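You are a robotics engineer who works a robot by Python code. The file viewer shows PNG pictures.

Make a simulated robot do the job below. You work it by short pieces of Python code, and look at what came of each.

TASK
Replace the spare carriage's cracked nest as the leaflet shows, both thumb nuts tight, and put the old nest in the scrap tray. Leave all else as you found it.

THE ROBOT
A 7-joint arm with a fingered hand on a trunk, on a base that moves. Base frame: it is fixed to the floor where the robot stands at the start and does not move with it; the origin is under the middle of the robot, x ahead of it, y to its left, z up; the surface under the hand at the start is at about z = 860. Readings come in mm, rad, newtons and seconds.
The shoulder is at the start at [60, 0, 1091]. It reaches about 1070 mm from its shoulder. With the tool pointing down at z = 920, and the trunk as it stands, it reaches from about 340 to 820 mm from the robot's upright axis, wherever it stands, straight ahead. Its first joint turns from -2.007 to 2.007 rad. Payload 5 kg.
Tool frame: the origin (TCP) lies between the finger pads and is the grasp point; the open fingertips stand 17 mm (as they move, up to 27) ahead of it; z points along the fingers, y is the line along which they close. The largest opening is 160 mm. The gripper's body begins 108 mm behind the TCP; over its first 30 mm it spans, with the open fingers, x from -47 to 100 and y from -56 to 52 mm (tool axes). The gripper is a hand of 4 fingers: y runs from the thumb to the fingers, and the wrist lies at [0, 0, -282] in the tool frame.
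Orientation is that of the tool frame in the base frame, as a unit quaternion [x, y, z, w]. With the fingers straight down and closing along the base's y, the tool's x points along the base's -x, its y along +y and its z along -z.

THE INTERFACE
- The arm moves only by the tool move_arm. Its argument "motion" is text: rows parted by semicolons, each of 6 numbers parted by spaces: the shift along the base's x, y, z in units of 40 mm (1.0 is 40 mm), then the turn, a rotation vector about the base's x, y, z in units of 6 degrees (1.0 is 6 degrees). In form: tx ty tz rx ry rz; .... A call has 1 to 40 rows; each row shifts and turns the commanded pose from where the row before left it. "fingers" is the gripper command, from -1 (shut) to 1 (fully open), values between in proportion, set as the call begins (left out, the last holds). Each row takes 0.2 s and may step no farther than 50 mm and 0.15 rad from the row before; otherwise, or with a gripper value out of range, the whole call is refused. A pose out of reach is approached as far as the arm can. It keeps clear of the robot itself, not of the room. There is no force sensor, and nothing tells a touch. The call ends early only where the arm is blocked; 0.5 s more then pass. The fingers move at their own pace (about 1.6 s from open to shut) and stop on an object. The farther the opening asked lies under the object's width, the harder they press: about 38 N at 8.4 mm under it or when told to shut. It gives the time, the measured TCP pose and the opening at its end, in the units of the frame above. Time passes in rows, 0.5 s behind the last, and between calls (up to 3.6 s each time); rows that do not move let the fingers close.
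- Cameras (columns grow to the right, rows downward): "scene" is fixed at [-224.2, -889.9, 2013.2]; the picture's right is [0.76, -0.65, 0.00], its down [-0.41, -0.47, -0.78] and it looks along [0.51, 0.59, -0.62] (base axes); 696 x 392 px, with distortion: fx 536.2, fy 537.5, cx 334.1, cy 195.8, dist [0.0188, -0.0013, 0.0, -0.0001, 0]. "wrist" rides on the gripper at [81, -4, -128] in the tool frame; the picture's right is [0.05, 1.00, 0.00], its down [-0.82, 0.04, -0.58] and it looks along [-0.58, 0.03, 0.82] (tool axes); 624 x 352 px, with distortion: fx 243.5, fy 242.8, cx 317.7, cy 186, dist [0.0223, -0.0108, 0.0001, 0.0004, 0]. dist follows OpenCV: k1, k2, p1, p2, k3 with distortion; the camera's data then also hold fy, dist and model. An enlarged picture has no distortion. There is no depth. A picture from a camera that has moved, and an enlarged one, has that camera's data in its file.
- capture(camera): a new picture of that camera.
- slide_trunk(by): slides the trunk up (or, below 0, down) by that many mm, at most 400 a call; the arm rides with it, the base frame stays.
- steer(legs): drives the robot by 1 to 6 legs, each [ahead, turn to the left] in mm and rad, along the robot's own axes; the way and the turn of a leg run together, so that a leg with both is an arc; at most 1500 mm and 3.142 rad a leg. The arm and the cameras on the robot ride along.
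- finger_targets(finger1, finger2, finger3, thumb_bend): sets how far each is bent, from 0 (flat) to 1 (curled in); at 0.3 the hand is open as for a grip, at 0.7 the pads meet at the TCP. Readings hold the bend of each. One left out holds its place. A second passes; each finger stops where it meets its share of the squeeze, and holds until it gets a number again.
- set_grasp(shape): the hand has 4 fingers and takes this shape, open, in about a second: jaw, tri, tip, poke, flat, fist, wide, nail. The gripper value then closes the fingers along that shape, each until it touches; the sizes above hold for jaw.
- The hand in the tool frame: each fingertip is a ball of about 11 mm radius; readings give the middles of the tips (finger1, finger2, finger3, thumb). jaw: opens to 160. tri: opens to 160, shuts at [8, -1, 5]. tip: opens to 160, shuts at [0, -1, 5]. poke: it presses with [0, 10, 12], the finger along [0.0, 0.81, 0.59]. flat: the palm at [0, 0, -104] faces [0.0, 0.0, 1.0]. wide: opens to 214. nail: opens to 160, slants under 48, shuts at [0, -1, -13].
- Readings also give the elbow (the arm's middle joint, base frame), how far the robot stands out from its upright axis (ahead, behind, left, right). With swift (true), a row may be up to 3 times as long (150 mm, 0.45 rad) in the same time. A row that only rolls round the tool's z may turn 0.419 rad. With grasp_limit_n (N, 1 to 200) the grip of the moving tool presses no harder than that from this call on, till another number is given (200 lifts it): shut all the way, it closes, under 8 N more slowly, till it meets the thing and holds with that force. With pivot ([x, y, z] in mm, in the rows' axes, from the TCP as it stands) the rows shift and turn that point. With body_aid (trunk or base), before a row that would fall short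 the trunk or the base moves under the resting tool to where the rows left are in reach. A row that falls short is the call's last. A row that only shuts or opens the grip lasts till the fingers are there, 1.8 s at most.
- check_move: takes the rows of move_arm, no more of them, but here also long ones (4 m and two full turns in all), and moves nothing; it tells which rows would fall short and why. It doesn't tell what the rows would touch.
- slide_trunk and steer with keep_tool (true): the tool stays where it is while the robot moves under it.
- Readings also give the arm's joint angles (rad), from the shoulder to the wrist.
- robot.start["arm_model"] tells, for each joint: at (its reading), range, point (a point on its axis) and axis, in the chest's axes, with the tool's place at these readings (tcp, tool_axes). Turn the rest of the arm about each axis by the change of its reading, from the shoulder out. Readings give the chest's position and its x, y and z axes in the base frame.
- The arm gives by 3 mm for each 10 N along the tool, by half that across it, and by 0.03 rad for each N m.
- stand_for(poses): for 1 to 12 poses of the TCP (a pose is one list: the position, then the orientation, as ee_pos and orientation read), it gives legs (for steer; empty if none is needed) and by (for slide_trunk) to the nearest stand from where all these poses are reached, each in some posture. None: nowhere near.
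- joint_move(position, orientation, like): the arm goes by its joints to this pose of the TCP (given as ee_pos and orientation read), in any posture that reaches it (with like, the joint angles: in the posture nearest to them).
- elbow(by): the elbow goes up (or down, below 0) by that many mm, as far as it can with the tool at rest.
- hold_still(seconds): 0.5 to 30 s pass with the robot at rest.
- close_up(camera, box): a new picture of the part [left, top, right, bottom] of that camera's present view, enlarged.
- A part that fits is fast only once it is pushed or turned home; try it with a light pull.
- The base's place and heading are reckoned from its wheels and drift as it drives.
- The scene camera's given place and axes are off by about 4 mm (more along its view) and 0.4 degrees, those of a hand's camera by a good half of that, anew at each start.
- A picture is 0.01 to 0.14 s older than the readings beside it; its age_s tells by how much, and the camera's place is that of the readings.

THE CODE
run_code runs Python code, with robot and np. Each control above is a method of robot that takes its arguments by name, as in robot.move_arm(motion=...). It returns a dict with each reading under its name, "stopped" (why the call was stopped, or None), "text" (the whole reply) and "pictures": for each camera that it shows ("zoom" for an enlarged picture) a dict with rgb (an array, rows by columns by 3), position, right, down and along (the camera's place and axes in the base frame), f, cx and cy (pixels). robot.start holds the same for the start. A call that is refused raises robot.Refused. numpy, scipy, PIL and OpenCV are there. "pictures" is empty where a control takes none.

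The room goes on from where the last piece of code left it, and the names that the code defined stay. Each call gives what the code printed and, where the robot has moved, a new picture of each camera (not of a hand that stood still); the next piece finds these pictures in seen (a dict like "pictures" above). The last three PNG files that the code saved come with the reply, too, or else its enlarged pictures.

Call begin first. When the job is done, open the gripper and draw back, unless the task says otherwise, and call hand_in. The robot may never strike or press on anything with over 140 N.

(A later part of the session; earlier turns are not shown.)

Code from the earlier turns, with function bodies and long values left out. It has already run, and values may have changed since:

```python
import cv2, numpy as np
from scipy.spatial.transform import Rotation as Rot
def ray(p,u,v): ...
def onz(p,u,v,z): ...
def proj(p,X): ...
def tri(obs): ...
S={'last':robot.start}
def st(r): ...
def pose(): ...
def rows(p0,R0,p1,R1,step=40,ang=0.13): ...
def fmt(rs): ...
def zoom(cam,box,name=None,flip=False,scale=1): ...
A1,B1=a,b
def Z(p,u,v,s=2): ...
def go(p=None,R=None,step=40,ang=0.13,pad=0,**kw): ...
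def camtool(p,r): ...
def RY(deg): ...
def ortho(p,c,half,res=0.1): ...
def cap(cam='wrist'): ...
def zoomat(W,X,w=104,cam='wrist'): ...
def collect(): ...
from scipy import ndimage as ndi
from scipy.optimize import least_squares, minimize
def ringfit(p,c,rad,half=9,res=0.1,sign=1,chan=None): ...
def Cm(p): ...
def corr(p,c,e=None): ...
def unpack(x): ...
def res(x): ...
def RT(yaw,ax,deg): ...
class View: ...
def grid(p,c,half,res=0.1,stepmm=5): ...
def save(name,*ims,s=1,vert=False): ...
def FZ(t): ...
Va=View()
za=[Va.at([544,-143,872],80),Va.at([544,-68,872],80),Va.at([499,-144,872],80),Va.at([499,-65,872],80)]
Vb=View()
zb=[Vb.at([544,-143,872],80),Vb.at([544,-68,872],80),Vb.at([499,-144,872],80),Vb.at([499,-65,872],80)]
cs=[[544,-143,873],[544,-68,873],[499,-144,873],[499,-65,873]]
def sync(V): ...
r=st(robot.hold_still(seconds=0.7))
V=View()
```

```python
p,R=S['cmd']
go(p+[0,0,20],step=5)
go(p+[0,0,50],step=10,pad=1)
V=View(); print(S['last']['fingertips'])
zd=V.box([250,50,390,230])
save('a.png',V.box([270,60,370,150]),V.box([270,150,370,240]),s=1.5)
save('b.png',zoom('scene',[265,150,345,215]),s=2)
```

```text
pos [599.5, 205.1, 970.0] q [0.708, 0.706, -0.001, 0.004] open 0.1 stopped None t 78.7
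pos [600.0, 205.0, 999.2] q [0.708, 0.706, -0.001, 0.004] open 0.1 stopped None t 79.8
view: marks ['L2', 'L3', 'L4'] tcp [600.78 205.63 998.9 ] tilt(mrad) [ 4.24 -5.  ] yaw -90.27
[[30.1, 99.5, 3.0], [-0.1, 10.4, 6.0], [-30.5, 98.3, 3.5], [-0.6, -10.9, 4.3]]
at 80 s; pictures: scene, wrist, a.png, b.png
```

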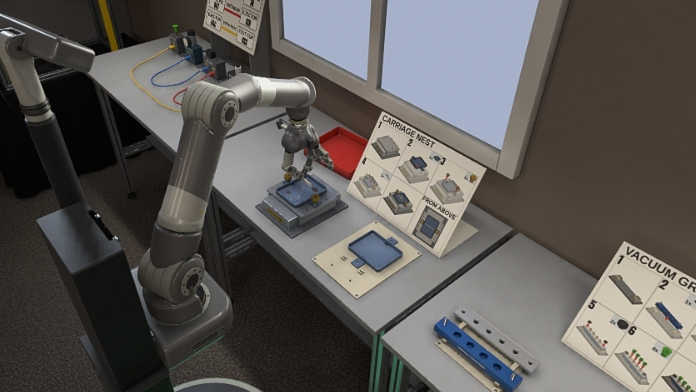

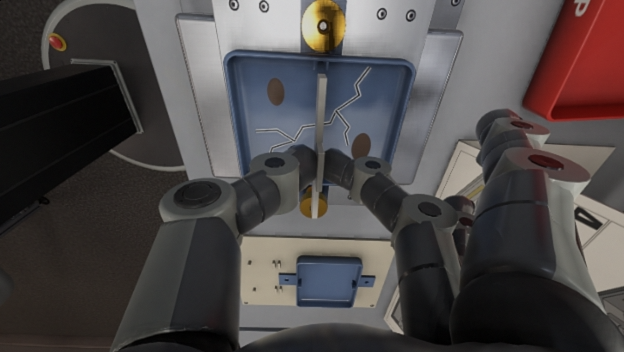

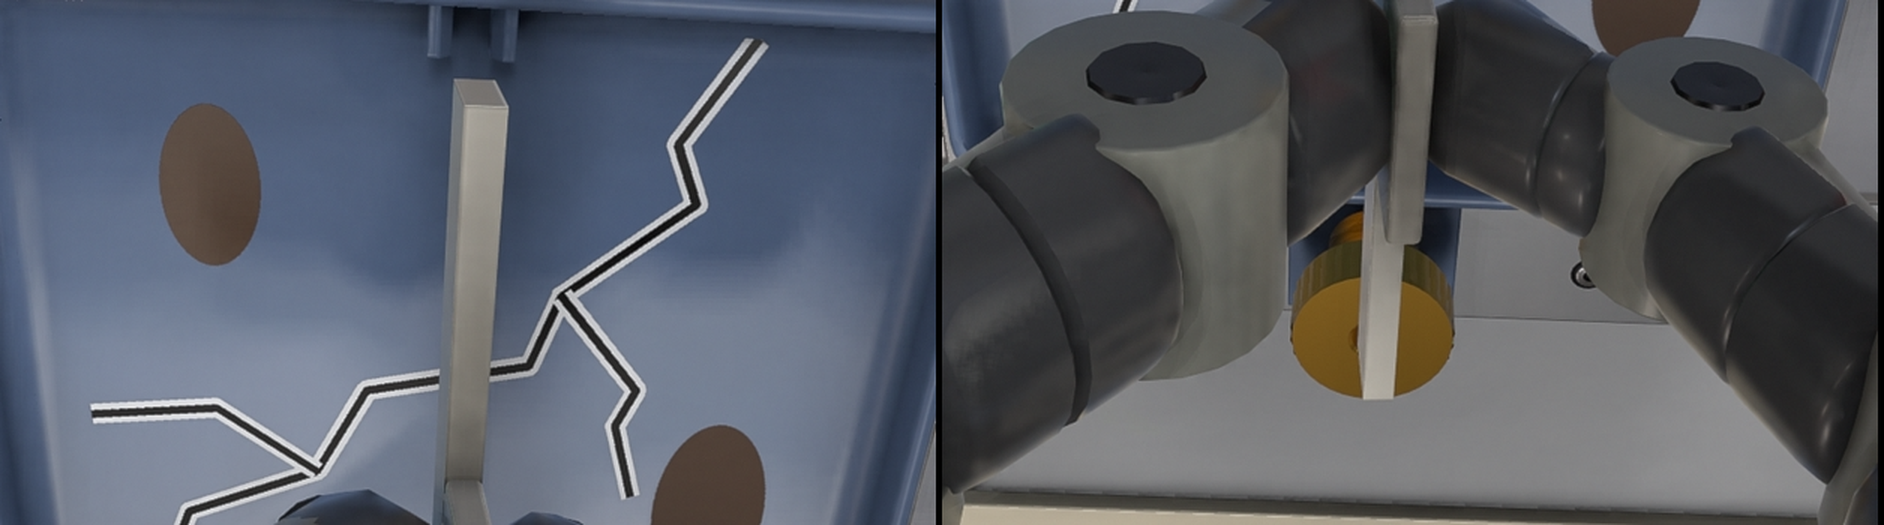

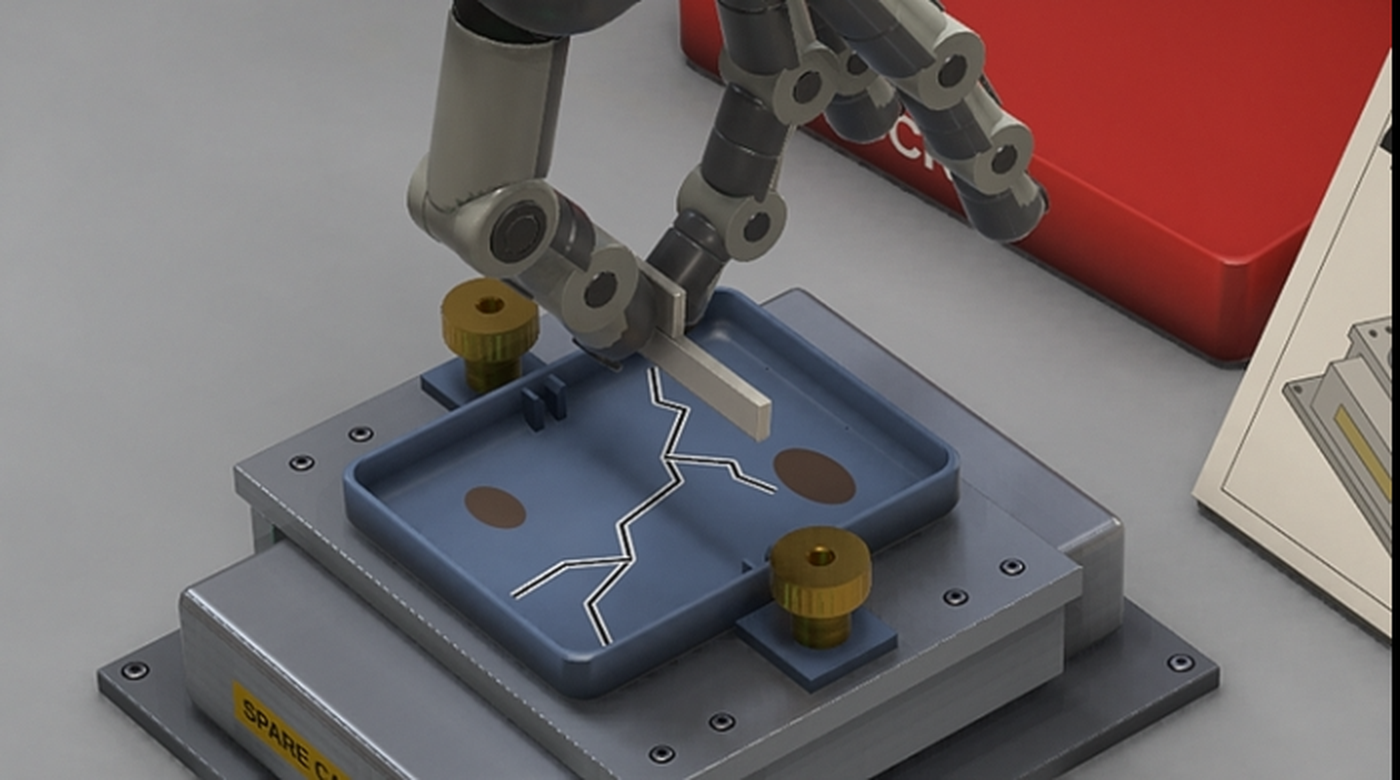

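```python
z1=V.box([270,60,370,150]); z2=V.box([270,150,370,240])
def fitdiv(V,pts,free=True):
    def f(x):
        R=Rot.from_rotvec(x[3:6]).as_matrix(); out=[]
        Lh,hb,ht=x[6:9]
        for z,(u,v),(a,b,c) in pts:
            m=np.array([{'n':Lh,'f':-Lh,'tn':14,'tf':-14}[a],b*2,{'top':0,'bar':hb,'bot':ht}[c]])
            out+=list(proj(z,V.base(x[:3]+R@m))-[u,v])
        return np.r_[out,(Lh-50.5)/0.3,(hb-14)/0.5,(ht-26)/0.5,(x[2]+2)/1.0]
    s=least_squares(f,[0,0,-2,0,0,0,50.5,14,26]); print('fit',s.x[:3],'deg',np.degrees(s.x[3:6]),s.x[6:],'res',s.fun)
    return s.x[:3],Rot.from_rotvec(s.x[3:6])
def q(u,v,off=0,s=1.5): return ((u-off+.5)/s-.5,(v+.5)/s-.5)
pts=[(z1,q(465,106),('n',-1,'bar')),(z1,q(508,106),('n',1,'bar')),(z1,q(454,80),('n',-1,'bot')),(z1,q(497,80),('n',1,'bot')),
(z2,q(1364,399,942),('f',-1,'bar')),(z2,q(1395,399,942),('f',1,'bar')),(z2,q(1399,15,942),('tn',-1,'top')),(z2,q(1438,15,942),('tn',1,'top')),
(z2,q(1389,244,942),('tf',-1,'top')),(z2,q(1422,244,942),('tf',1,'top')),(z1,q(447,483),('tn',-1,'bar')),(z1,q(483,483),('tn',1,'bar'))]
dT,dR=fitdiv(V,pts)
print('bottom mid in tool',dT+dR.apply([0,0,26]))
```

```text
fit [-1.22  1.15 -2.71] deg [ 4.68  0.53 -0.2 ] [50.89 13.79 25.54] res [ 0.1   0.55  0.66  1.57  0.28 -0.9  -1.12  0.1   0.91  1.1   0.2   0.68
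  0.05  1.15  0.94  1.29 -1.98 -0.66  0.11 -0.91 -0.6  -2.21  0.48 -1.98
  1.31 -0.42 -0.93 -0.71]
bottom mid in tool [-0.98 -0.97 23.2 ]
at 80 s; pictures: 422_zoom.png, 423_zoom.png
```

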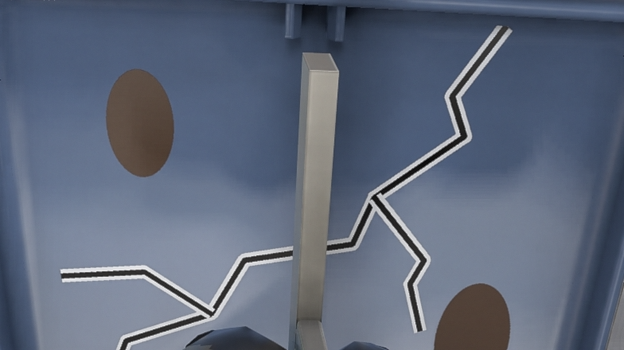

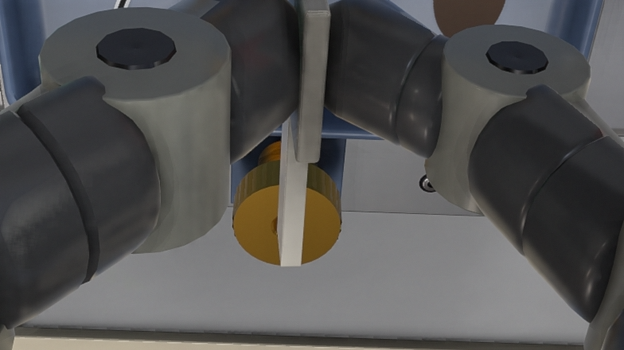

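```python
def divpose(bot,yaw=-90.17):
    R=RY(yaw)*dR.inv(); return np.array(bot)-R.apply(dT+dR.apply([0,0,25.7])),R
sync(V)
p,R=divpose([544.4,-105.4,880])
go([p[0],p[1],1005],R,step=30)
go(p+[0,0,15],step=20,pad=1)
V=View(); sync(V)
go(p,R,step=8,pad=1)
V=View()
def divreport(V):
    for n,m in [('near',[37.5,0,25.7]),('far',[-37.5,0,25.7]),('top',[0,0,0])]: print(n,V.base(dT+dR.apply(m)))
divreport(V)
z1=V.box([270,60,370,150]); z2=V.box([270,150,370,240])
save('a.png',z1,z2,s=1.5)
save('b.png',zoom('scene',[320,220,400,280]),s=2)
```

```text
pos [542.7, -104.8, 1005.9] q [0.708, 0.705, 0.023, 0.03] open 0.1 stopped None t 82.5
pos [541.8, -104.7, 919.0] q [0.709, 0.704, 0.026, 0.031] open 0.1 stopped None t 84.2
view: marks [] tcp [ 543.55 -104.7   919.25] tilt(mrad) [78.55 -5.91] yaw -90.26
pos [542.4, -103.7, 902.0] q [0.709, 0.704, 0.025, 0.035] open 0.1 stopped None t 85.1
view: marks [] tcp [ 543.91 -103.35  901.42] tilt(mrad) [ 85.44 -10.27] yaw -90.18
near [544.92 -67.07 878.5 ]
far [ 544.92 -142.07  878.57]
top [ 544.82 -104.54  904.23]
at 85 s; pictures: scene, wrist, a.png, b.png
```

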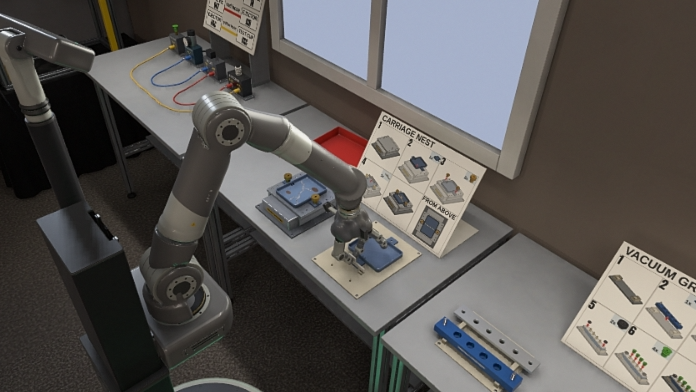

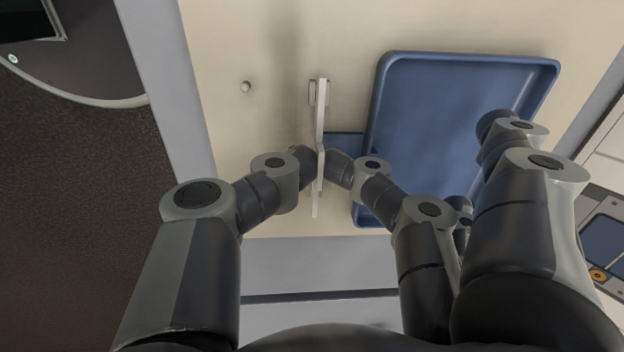

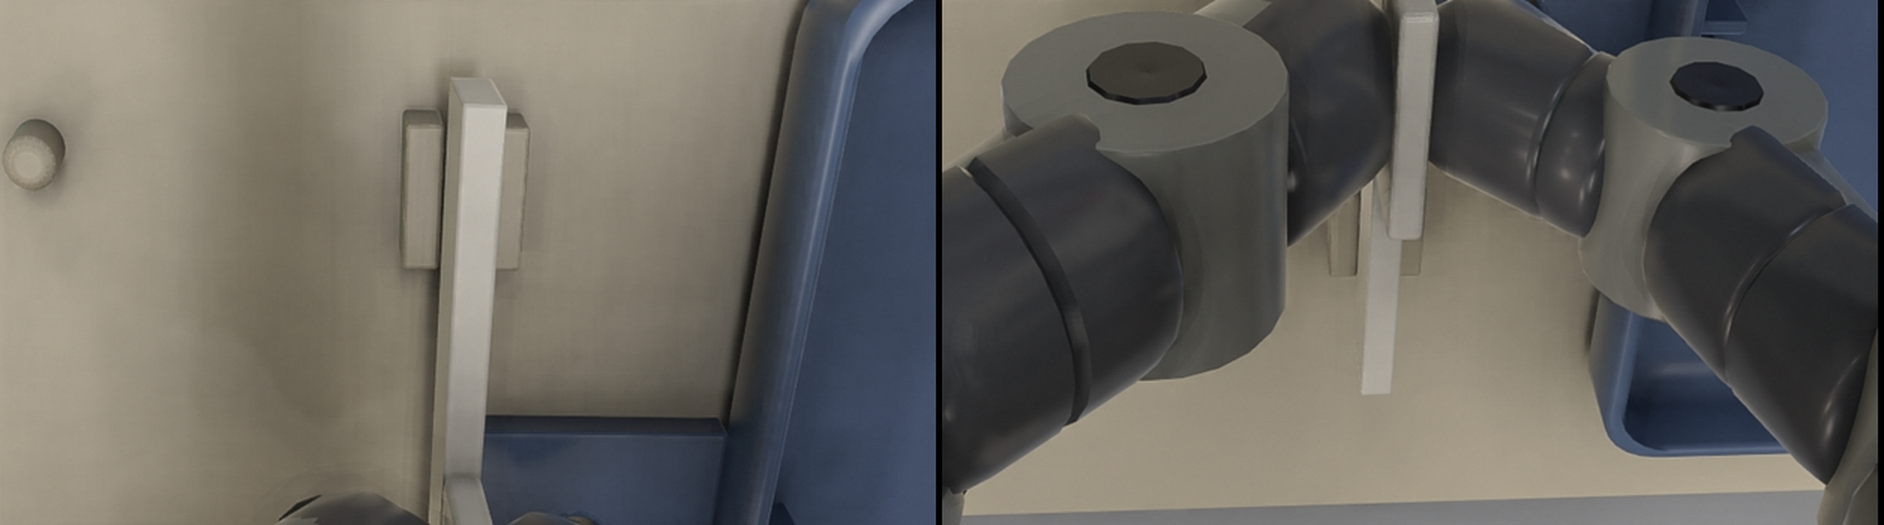

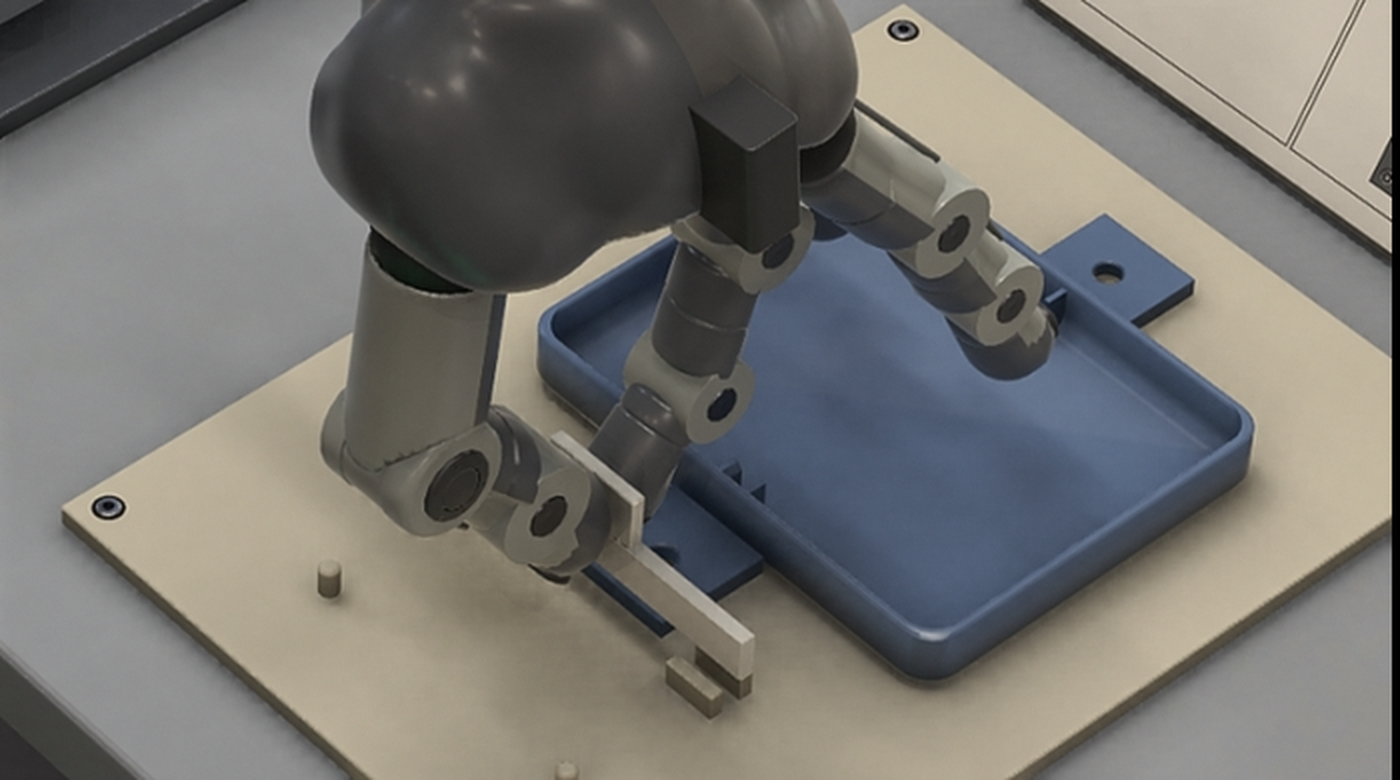

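```python
print('ear edge',onz(*FZ(Z(A1,586,265)),869.5),onz(*FZ(Z(A1,661,268)),869.5), onz(*FZ(Z(A1,522,262)),873),onz(*FZ(Z(A1,708,272)),873))
for n,z,uv in [('nL',z1,q(405,125)),('nL in',z1,q(441,125)),('nL2',z1,q(403,268)),('nL2 in',z1,q(435,268)),('nR',z1,q(529,128)),('nR2',z1,q(518,269)),('fL',z2,q(1331,276,942)),('fL in',z2,q(1356,276,942)),('fR',z2,q(1420,275,942)),('peg',z1,q(27,164))]:
    print(n,onz(z,*uv,873))
pts=[(z1,q(463,104),('n',-1,'bar')),(z1,q(507,105),('n',1,'bar')),(z1,q(451,78),('n',-1,'bot')),(z1,q(494,78),('n',1,'bot')),
(z2,q(1362,394,942),('f',-1,'bar')),(z2,q(1391,394,942),('f',1,'bar')),(z2,q(1400,13,942),('tn',-1,'top')),(z2,q(1439,13,942),('tn',1,'top')),
(z2,q(1390,239,942),('tf',-1,'top')),(z2,q(1423,239,942),('tf',1,'top')),(z1,q(446,477),('tn',-1,'bar')),(z1,q(482,477),('tn',1,'bar'))]
dT,dR=fitdiv(V,pts); divreport(V)
```

```text
ear edge [ 547.18 -124.54  869.5 ] [546.68 -93.99 869.5 ] [ 546.58 -149.27  873.  ] [546.36 -74.17 873.  ]
nL [538.62 -59.35 873.  ]
nL in [542.31 -59.24 873.  ]
nL2 [538.84 -73.96 873.  ]
nL2 in [542.31 -73.88 873.  ]
nR [551.43 -59.25 873.  ]
nR2 [551.4  -73.79 873.  ]
fL [ 538.99 -148.15  873.  ]
fL in [ 542.49 -148.22  873.  ]
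fR [ 551.5  -148.21  873.  ]
peg [500.28 -64.26 873.  ]
fit [-1.15  1.25 -2.09] deg [ 5.87  0.62 -0.05] [50.82 14.06 25.6 ] res [ 0.85  0.45  0.54  0.73  0.28 -0.72 -1.27  0.23  0.62  0.65  1.14 -0.01
  0.32  0.36  1.06  0.29 -2.23  0.18 -0.26 -0.31 -0.98 -1.   -0.05 -0.93
  1.07  0.13 -0.8  -0.09]
near [544.64 -66.96 877.96]
far [ 544.44 -141.96  877.89]
top [ 544.97 -104.49  903.62]
at 85 s; pictures: none, as the robot has not moved
```

```python
def rel(d,rot=(0,0,0),n=1,pad=1,**kw):
    rs=[list(np.array(d,float)/n/40)+list(np.array(rot,float)/n/6)]*n+[[0]*6]*pad
    r=robot.move_arm(motion=fmt(rs),**kw)
    p,R=S['cmd']; S['cmd']=(p+np.array(d,float),Rot.from_rotvec(np.radians(rot))*R)
    st(r)
    if r['stopped']: print(r['text'])
    return r
rel([0.5,0.5,-3.5],n=2)
V=View(); divreport(V)
z1=V.box([270,60,370,150]); z2=V.box([270,150,370,240])
save('a.png',z1,z2,s=1.5)
```

```text
pos [542.2, -105.1, 899.2] q [0.709, 0.704, 0.025, 0.035] open 0.1 stopped None t 85.7
view: marks [] tcp [ 542.7  -104.18  898.44] tilt(mrad) [ 84.96 -12.03] yaw -90.34
near [543.53 -67.83 874.92]
far [ 543.1  -142.83  874.97]
top [ 543.76 -105.32  900.64]
at 86 s; pictures: scene, wrist, a.png
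```

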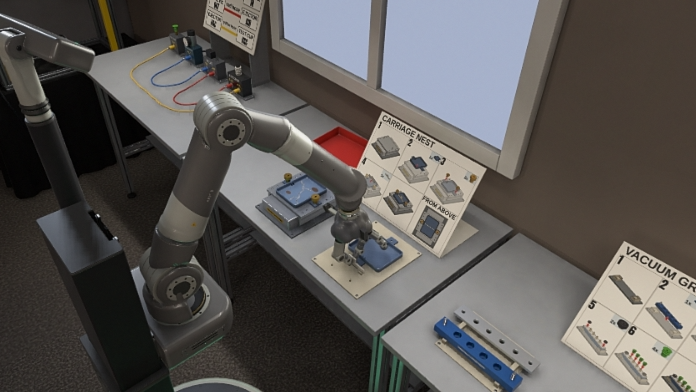

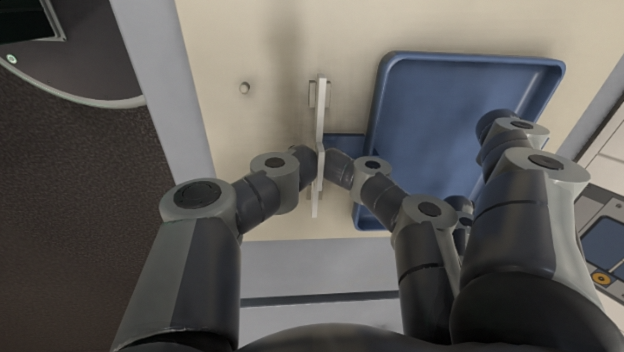

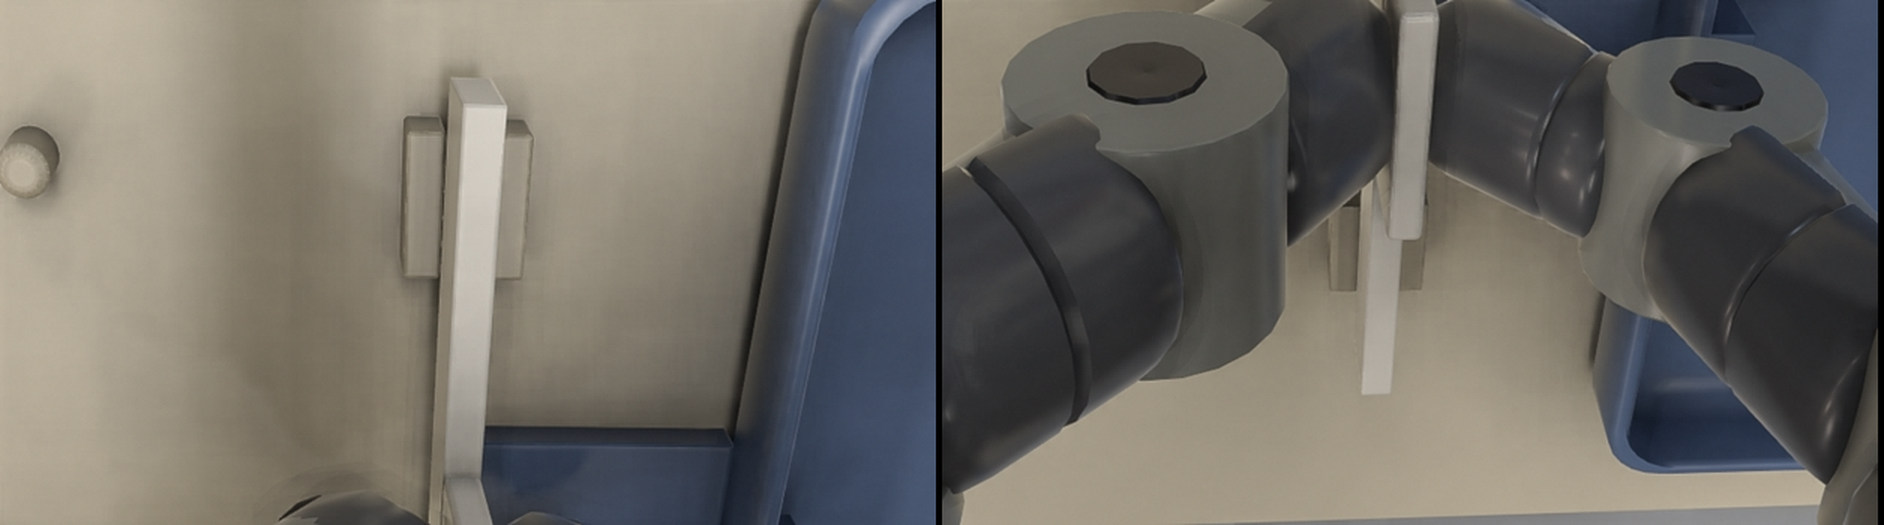

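```python
for n,z,uv in [('nL',z1,q(407,132)),('nL in',z1,q(443,132)),('nL2',z1,q(404,277)),('nL2 in',z1,q(437,277)),('nR',z1,q(533,136)),('nR2',z1,q(522,279)),('fL',z2,q(1331,291,942)),('fL in',z2,q(1357,291,942)),('fR',z2,q(1422,290,942)),('peg',z1,q(19,172))]:
    print(n,onz(z,*uv,873))
```

```text
nL [537.55 -60.17 873.  ]
nL in [541.19 -60.07 873.  ]
nL2 [537.64 -74.8  873.  ]
nL2 in [541.17 -74.73 873.  ]
nR [550.36 -60.21 873.  ]
nR2 [550.34 -74.77 873.  ]
fL [ 537.5  -149.33  873.  ]
fL in [ 541.1  -149.41  873.  ]
fR [ 550.15 -149.44  873.  ]
peg [498.86 -65.01 873.  ]
at 86 s; pictures: none, as the robot has not moved
```

```python
rel([0.7,0,0],n=1,pad=2)
V=View(); divreport(V)
z1=V.box([270,60,370,150]); z2=V.box([270,150,370,240])
save('a.png',z1,z2,s=1.5)
```

```text
pos [545.5, -105.1, 897.8] q [0.709, 0.704, 0.025, 0.035] open 0.1 stopped None t 86.4
view: marks [] tcp [ 544.91 -105.57  897.93] tilt(mrad) [ 84.89 -11.95] yaw -90.33
near [545.73 -69.22 874.42]
far [ 545.32 -144.22  874.46]
top [ 545.97 -106.71  900.14]
at 86 s; pictures: scene, wrist, a.png
```

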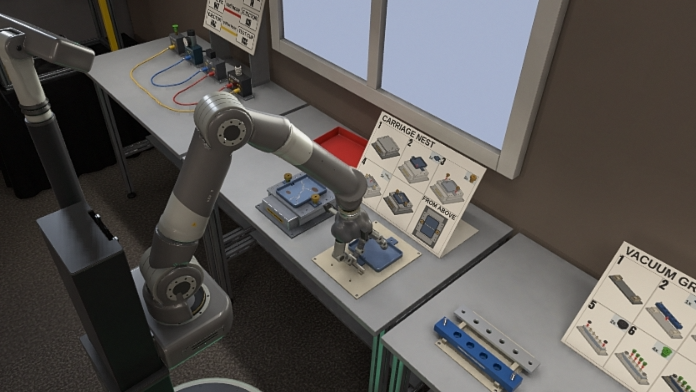

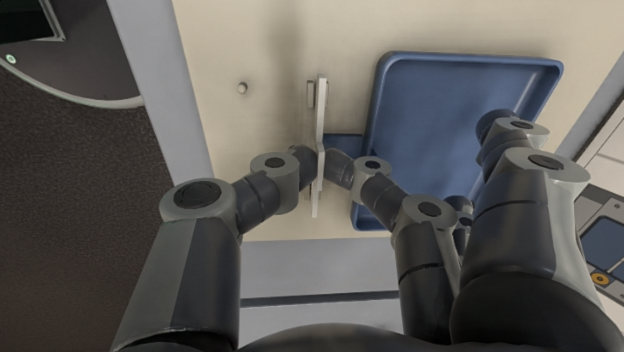

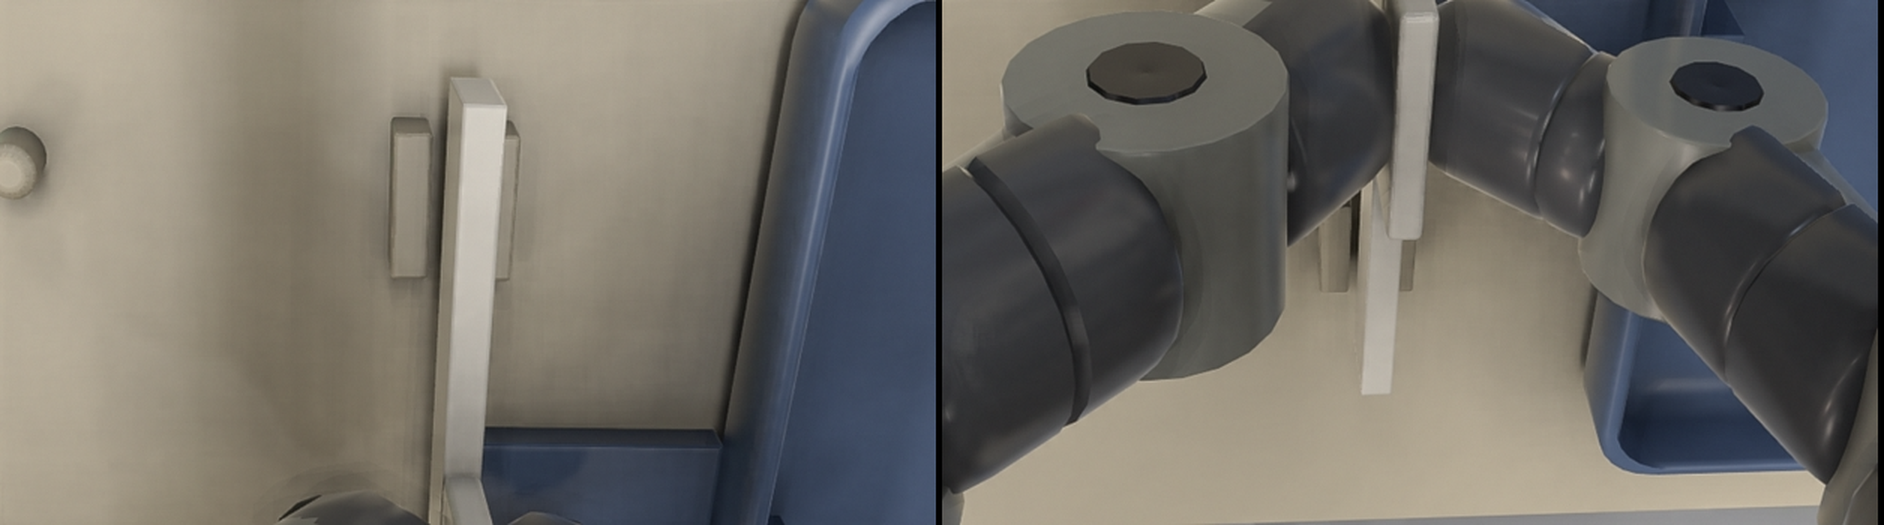

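```python
def ribedge():
    z=zoom('wrist',[270,60,370,150]); g=z['rgb'].astype(float).mean(-1)[120:150].mean(0)
    dg=np.gradient(ndi.gaussian_filter1d(g,0.8))
    a=250+np.argmin(dg[250:278]); b=335+np.argmin(dg[335:365])
    return a*1.5,b*1.5,z
print(ribedge()[:2])
rel([-0.7,0,0],n=1,pad=2)
a,b,z=ribedge(); print(a,b)
save('a.png',z,zoom('wrist',[270,150,370,240]),s=1.5)
```

```text
(np.float64(388.5), np.float64(513.0))
pos [543.3, -102.6, 898.2] q [0.709, 0.704, 0.025, 0.035] open 0.1 stopped None t 87.1
394.5 519.0
at 87 s; pictures: scene, wrist, a.png
```

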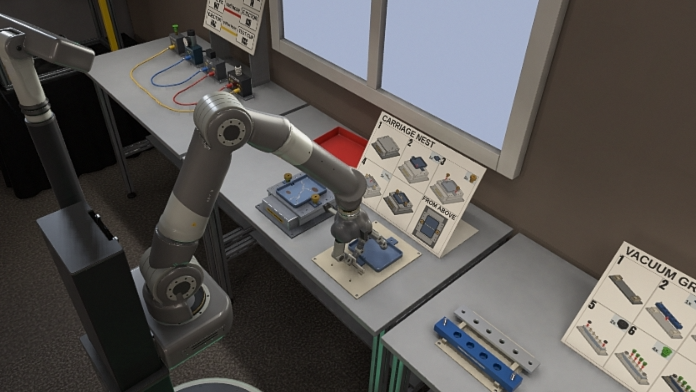

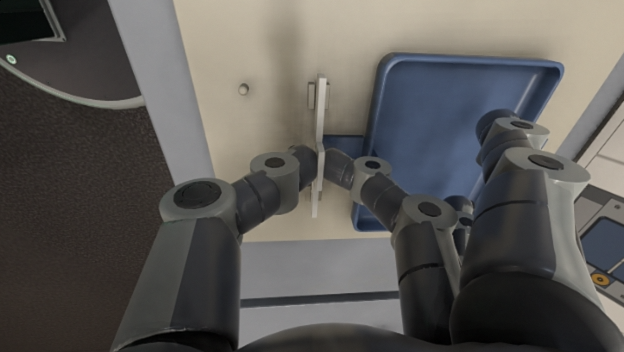

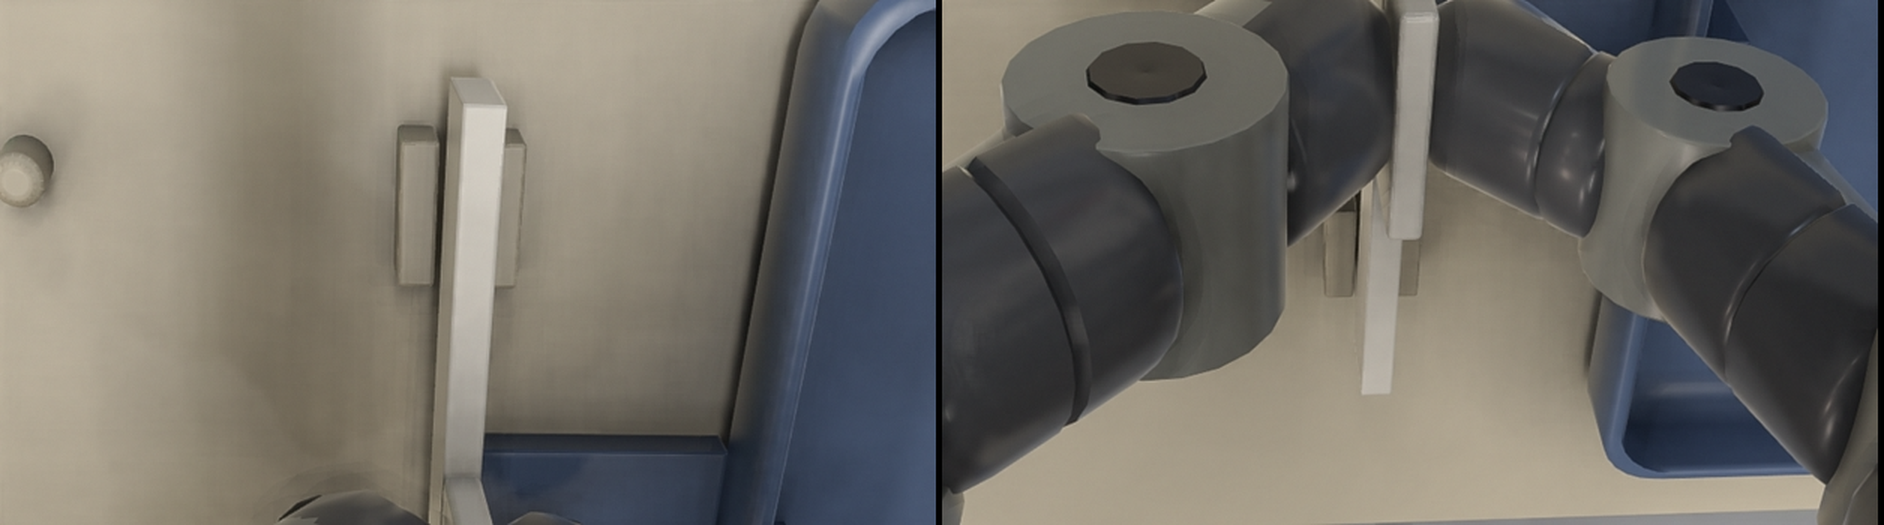

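```python
rel([0,0,-4.5],n=4,pad=1)
a,b,z=ribedge(); print(a,b)
save('a.png',z,zoom('wrist',[270,150,370,240]),s=1.5)
save('b.png',zoom('scene',[335,240,385,275]),s=2)
```

```text
pos [542.7, -103.3, 894.5] q [0.709, 0.704, 0.025, 0.035] open 0.1 stopped None t 88.2
399.0 528.0
at 88 s; pictures: scene, wrist, a.png, b.png
```

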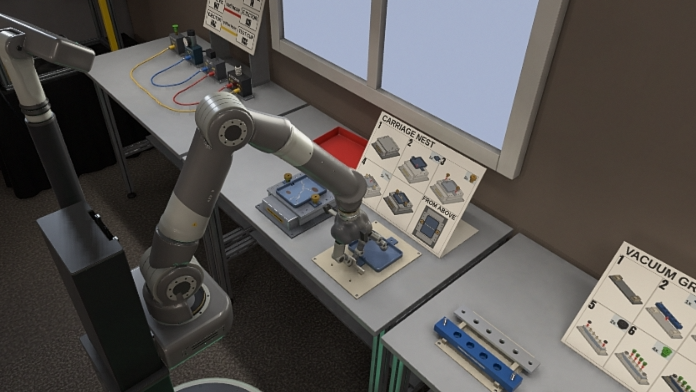

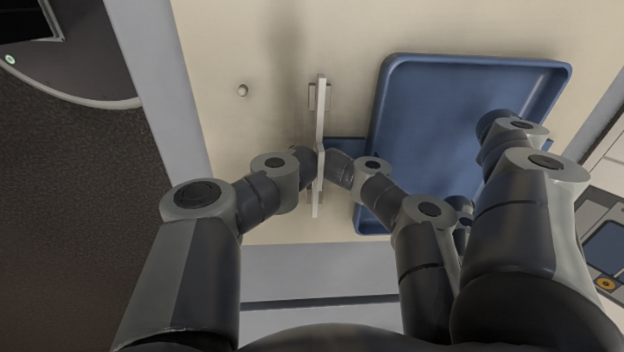

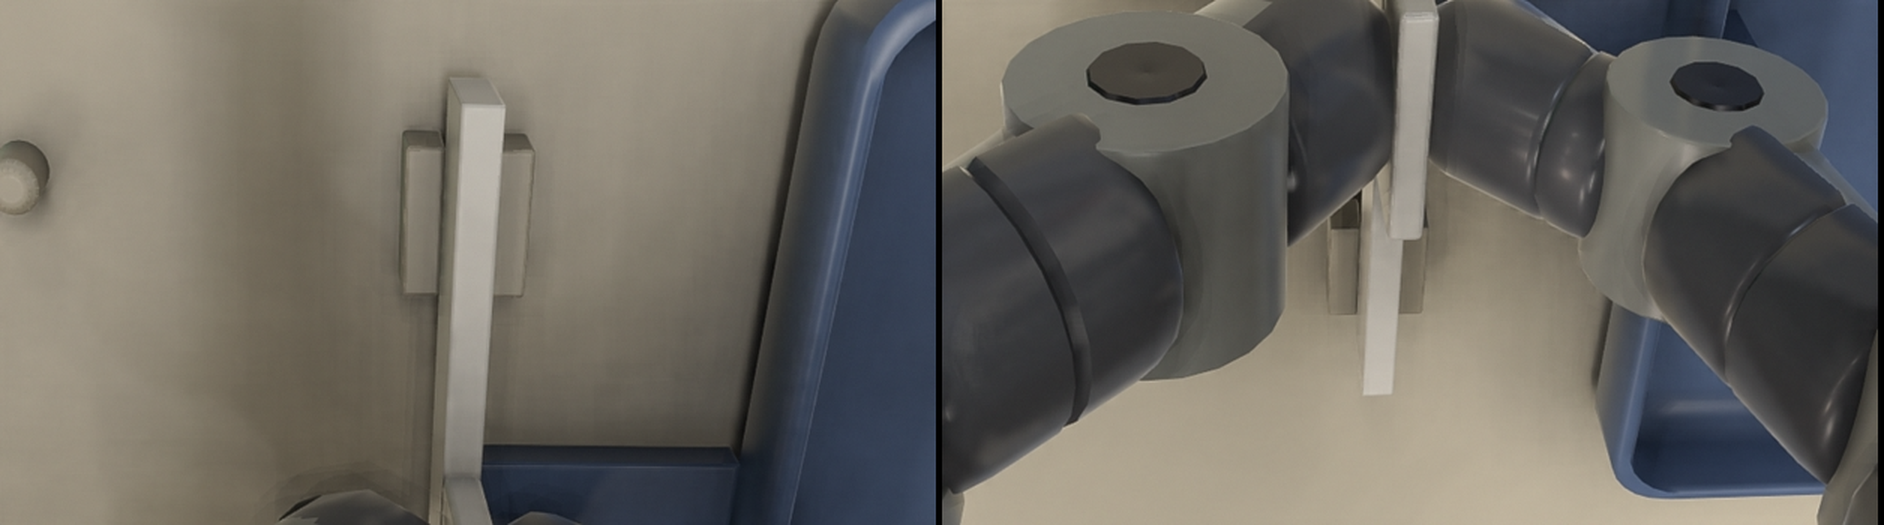

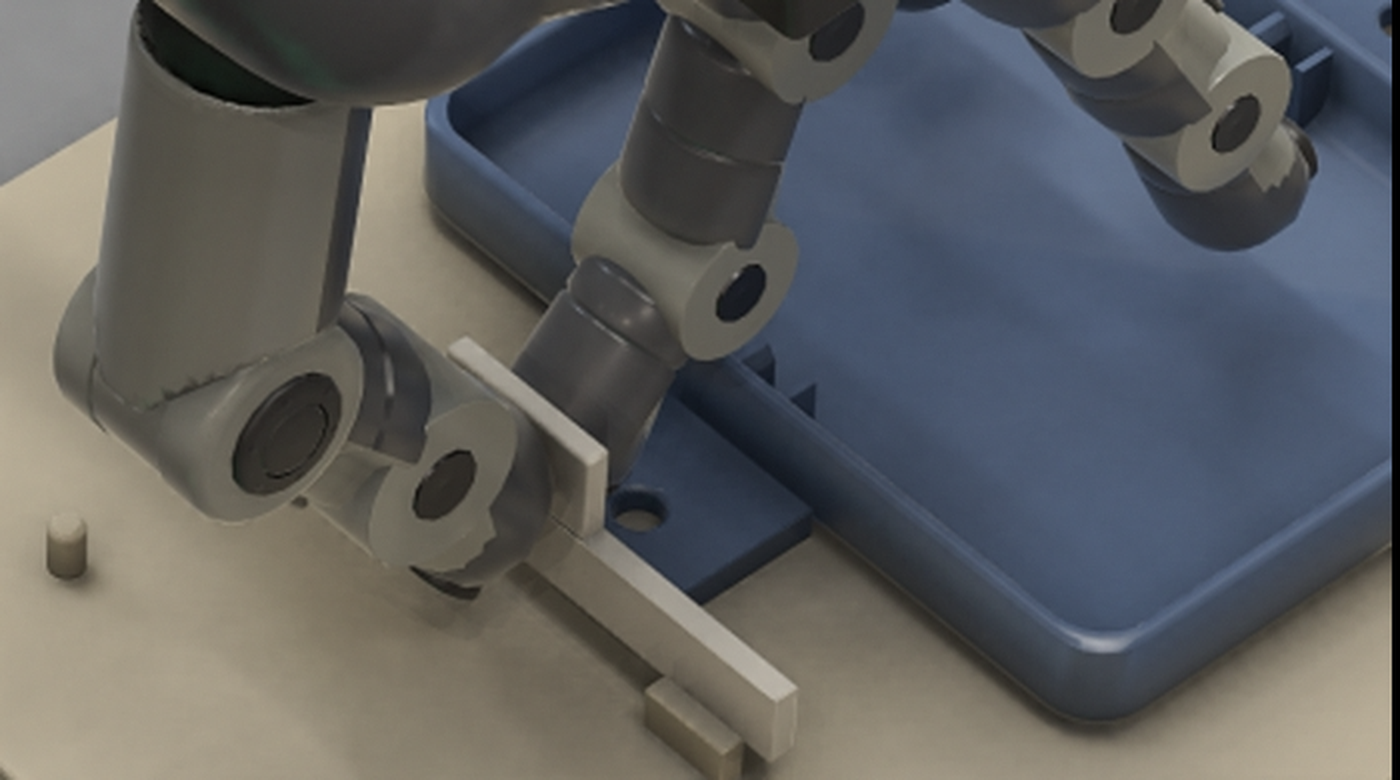

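```python
rel([0.1,0,-4.5],n=4,pad=1)
V=View(); divreport(V)
z1=V.box([270,60,370,150]);z2=V.box([270,150,370,240])
r=st(robot.move_arm(motion='0 0 0 0 0 0',fingers=-0.8)); print(r['fingertips'])
r=st(robot.hold_still(seconds=0.5)); print(r['fingertips'])
save('a.png',z1,z2,s=1.5)
save('b.png',zoom('wrist',[270,60,370,150]),zoom('wrist',[270,150,370,240]),s=1.5)
```

```text
pos [544.1, -104.0, 890.1] q [0.709, 0.704, 0.025, 0.035] open 0.1 stopped None t 89.5
view: marks [] tcp [ 543.47 -103.39  890.62] tilt(mrad) [ 85.41 -12.9 ] yaw -90.33
near [544.3  -67.07 867.07]
far [ 543.89 -142.06  867.18]
top [ 544.53 -104.53  892.82]
pos [544.2, -104.0, 890.1] q [0.709, 0.704, 0.025, 0.035] open 16.3 stopped None t 90.9
[[30.4, 124.7, -13.7], [-0.2, 18.6, 5.7], [-29.6, 124.1, -13.7], [0.5, -19.9, 4.1]]
pos [544.2, -104.0, 890.1] q [0.709, 0.704, 0.025, 0.035] open 16.3 stopped None t 91.4
[[30.1, 124.9, -15.2], [-0.2, 18.6, 5.7], [-30.2, 124.4, -15.1], [0.5, -19.9, 4.1]]
at 91 s; pictures: scene, wrist, a.png, b.png
```

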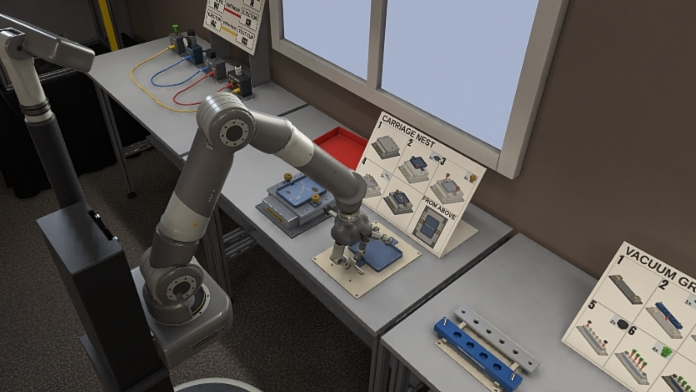

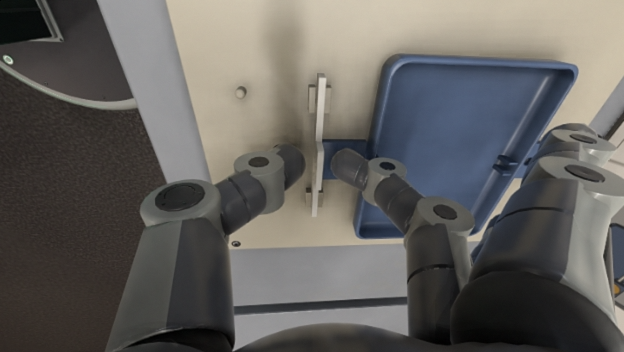

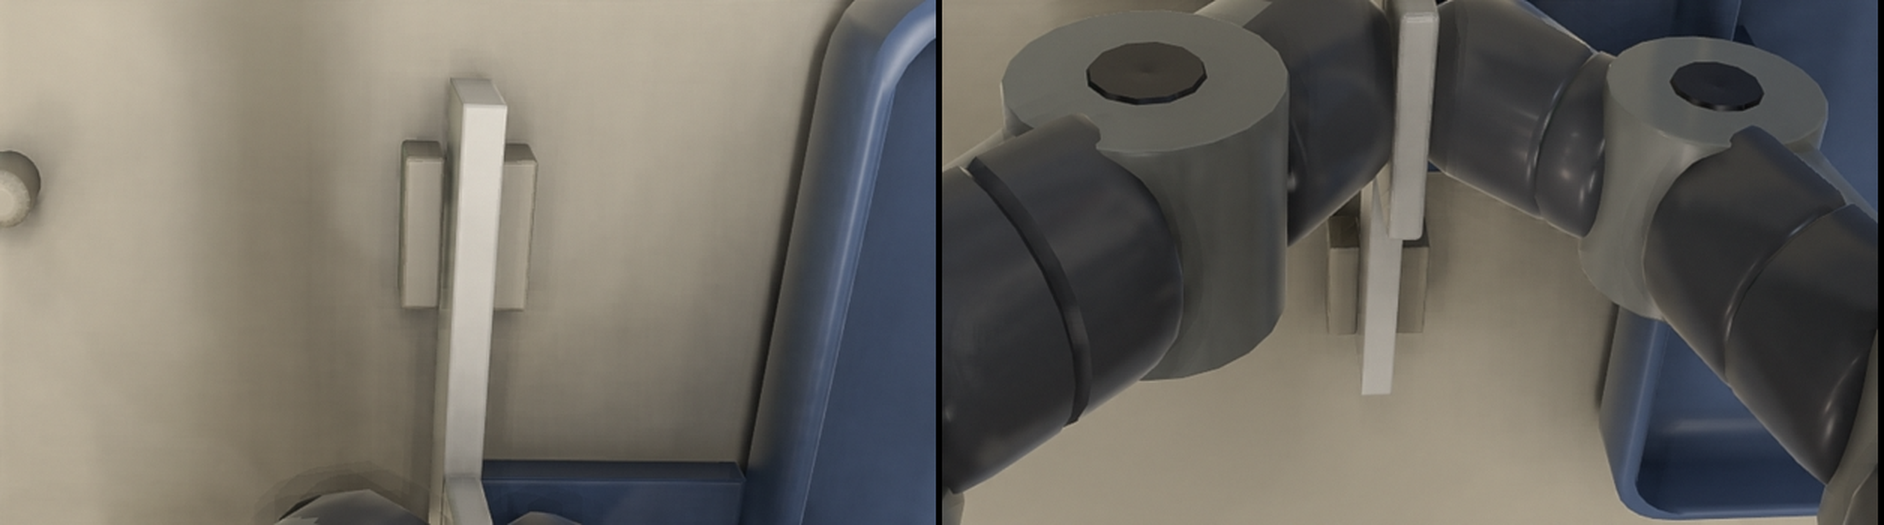

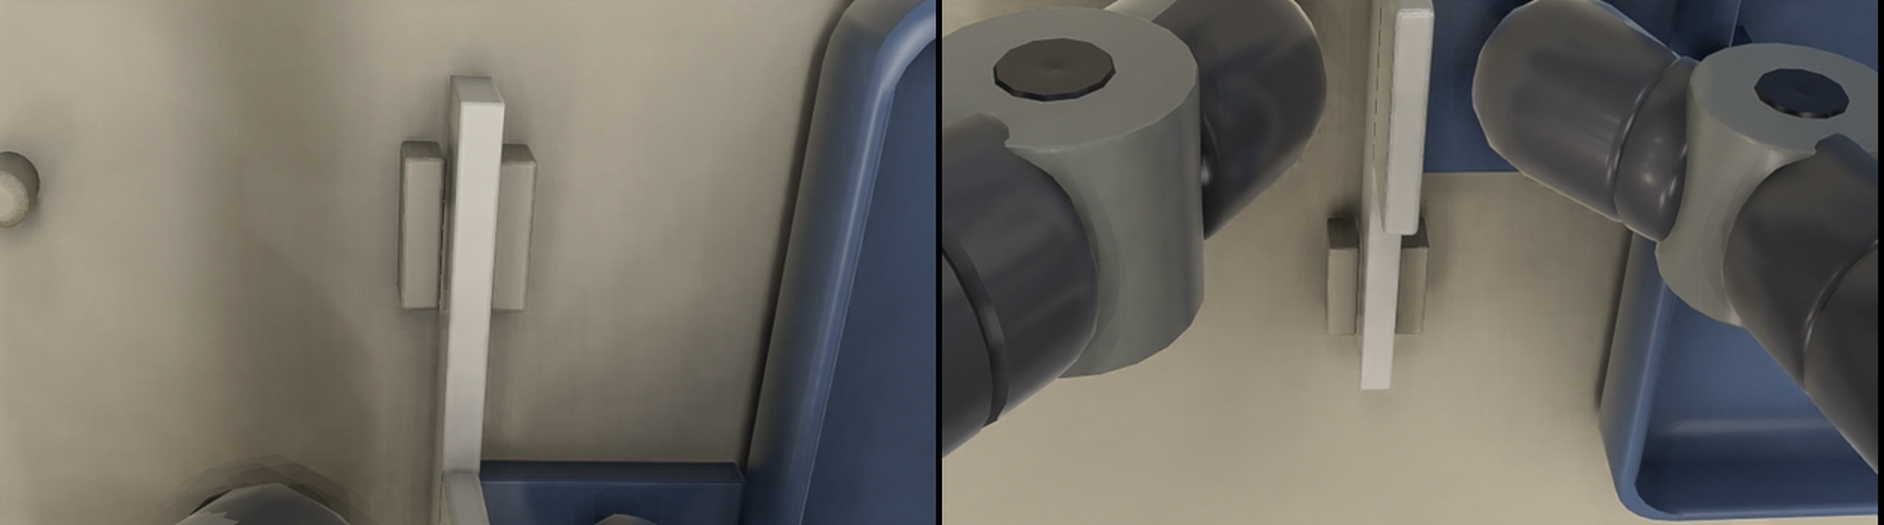

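```python
sync(V)
p,R=S['cmd']
go(p+[0,0,30],step=8)
go([560,-60,1000],RY(-90),step=30)
go([600,120,1000],RY(-90),fingers=-0.4,pad=1)
V1=View(); za=V1.at([600,145,935],110)
go([590,140,985],RY(0),pad=1)
V2=View(); zb=V2.at([600,145,935],110)
save('a.png',za,s=2); save('b.png',zb,s=2)
```

```text
pos [543.2, -102.7, 921.0] q [0.709, 0.704, 0.025, 0.035] open 16.3 stopped None t 92.6
pos [558.7, -60.0, 999.0] q [0.708, 0.706, -0.002, 0.002] open 16.5 stopped None t 93.8
pos [599.5, 118.0, 998.1] q [0.708, 0.706, -0.003, 0.001] open 47.6 stopped None t 95.3
view: marks ['R1', 'R2', 'R3', 'R4'] tcp [600.72 118.06 998.27] tilt(mrad) [-1.24 -3.49] yaw -90.04
pos [588.4, 139.0, 982.1] q [0.002, 1.0, -0.003, 0.0] open 47.6 stopped None t 98.3
view: marks ['R1', 'R2', 'R3', 'R4', 'L1', 'L2', 'L3'] tcp [590.11 138.82 982.83] tilt(mrad) [ 0.72 -6.9 ] yaw -0.19
at 98 s; pictures: scene, wrist, a.png, b.png
```

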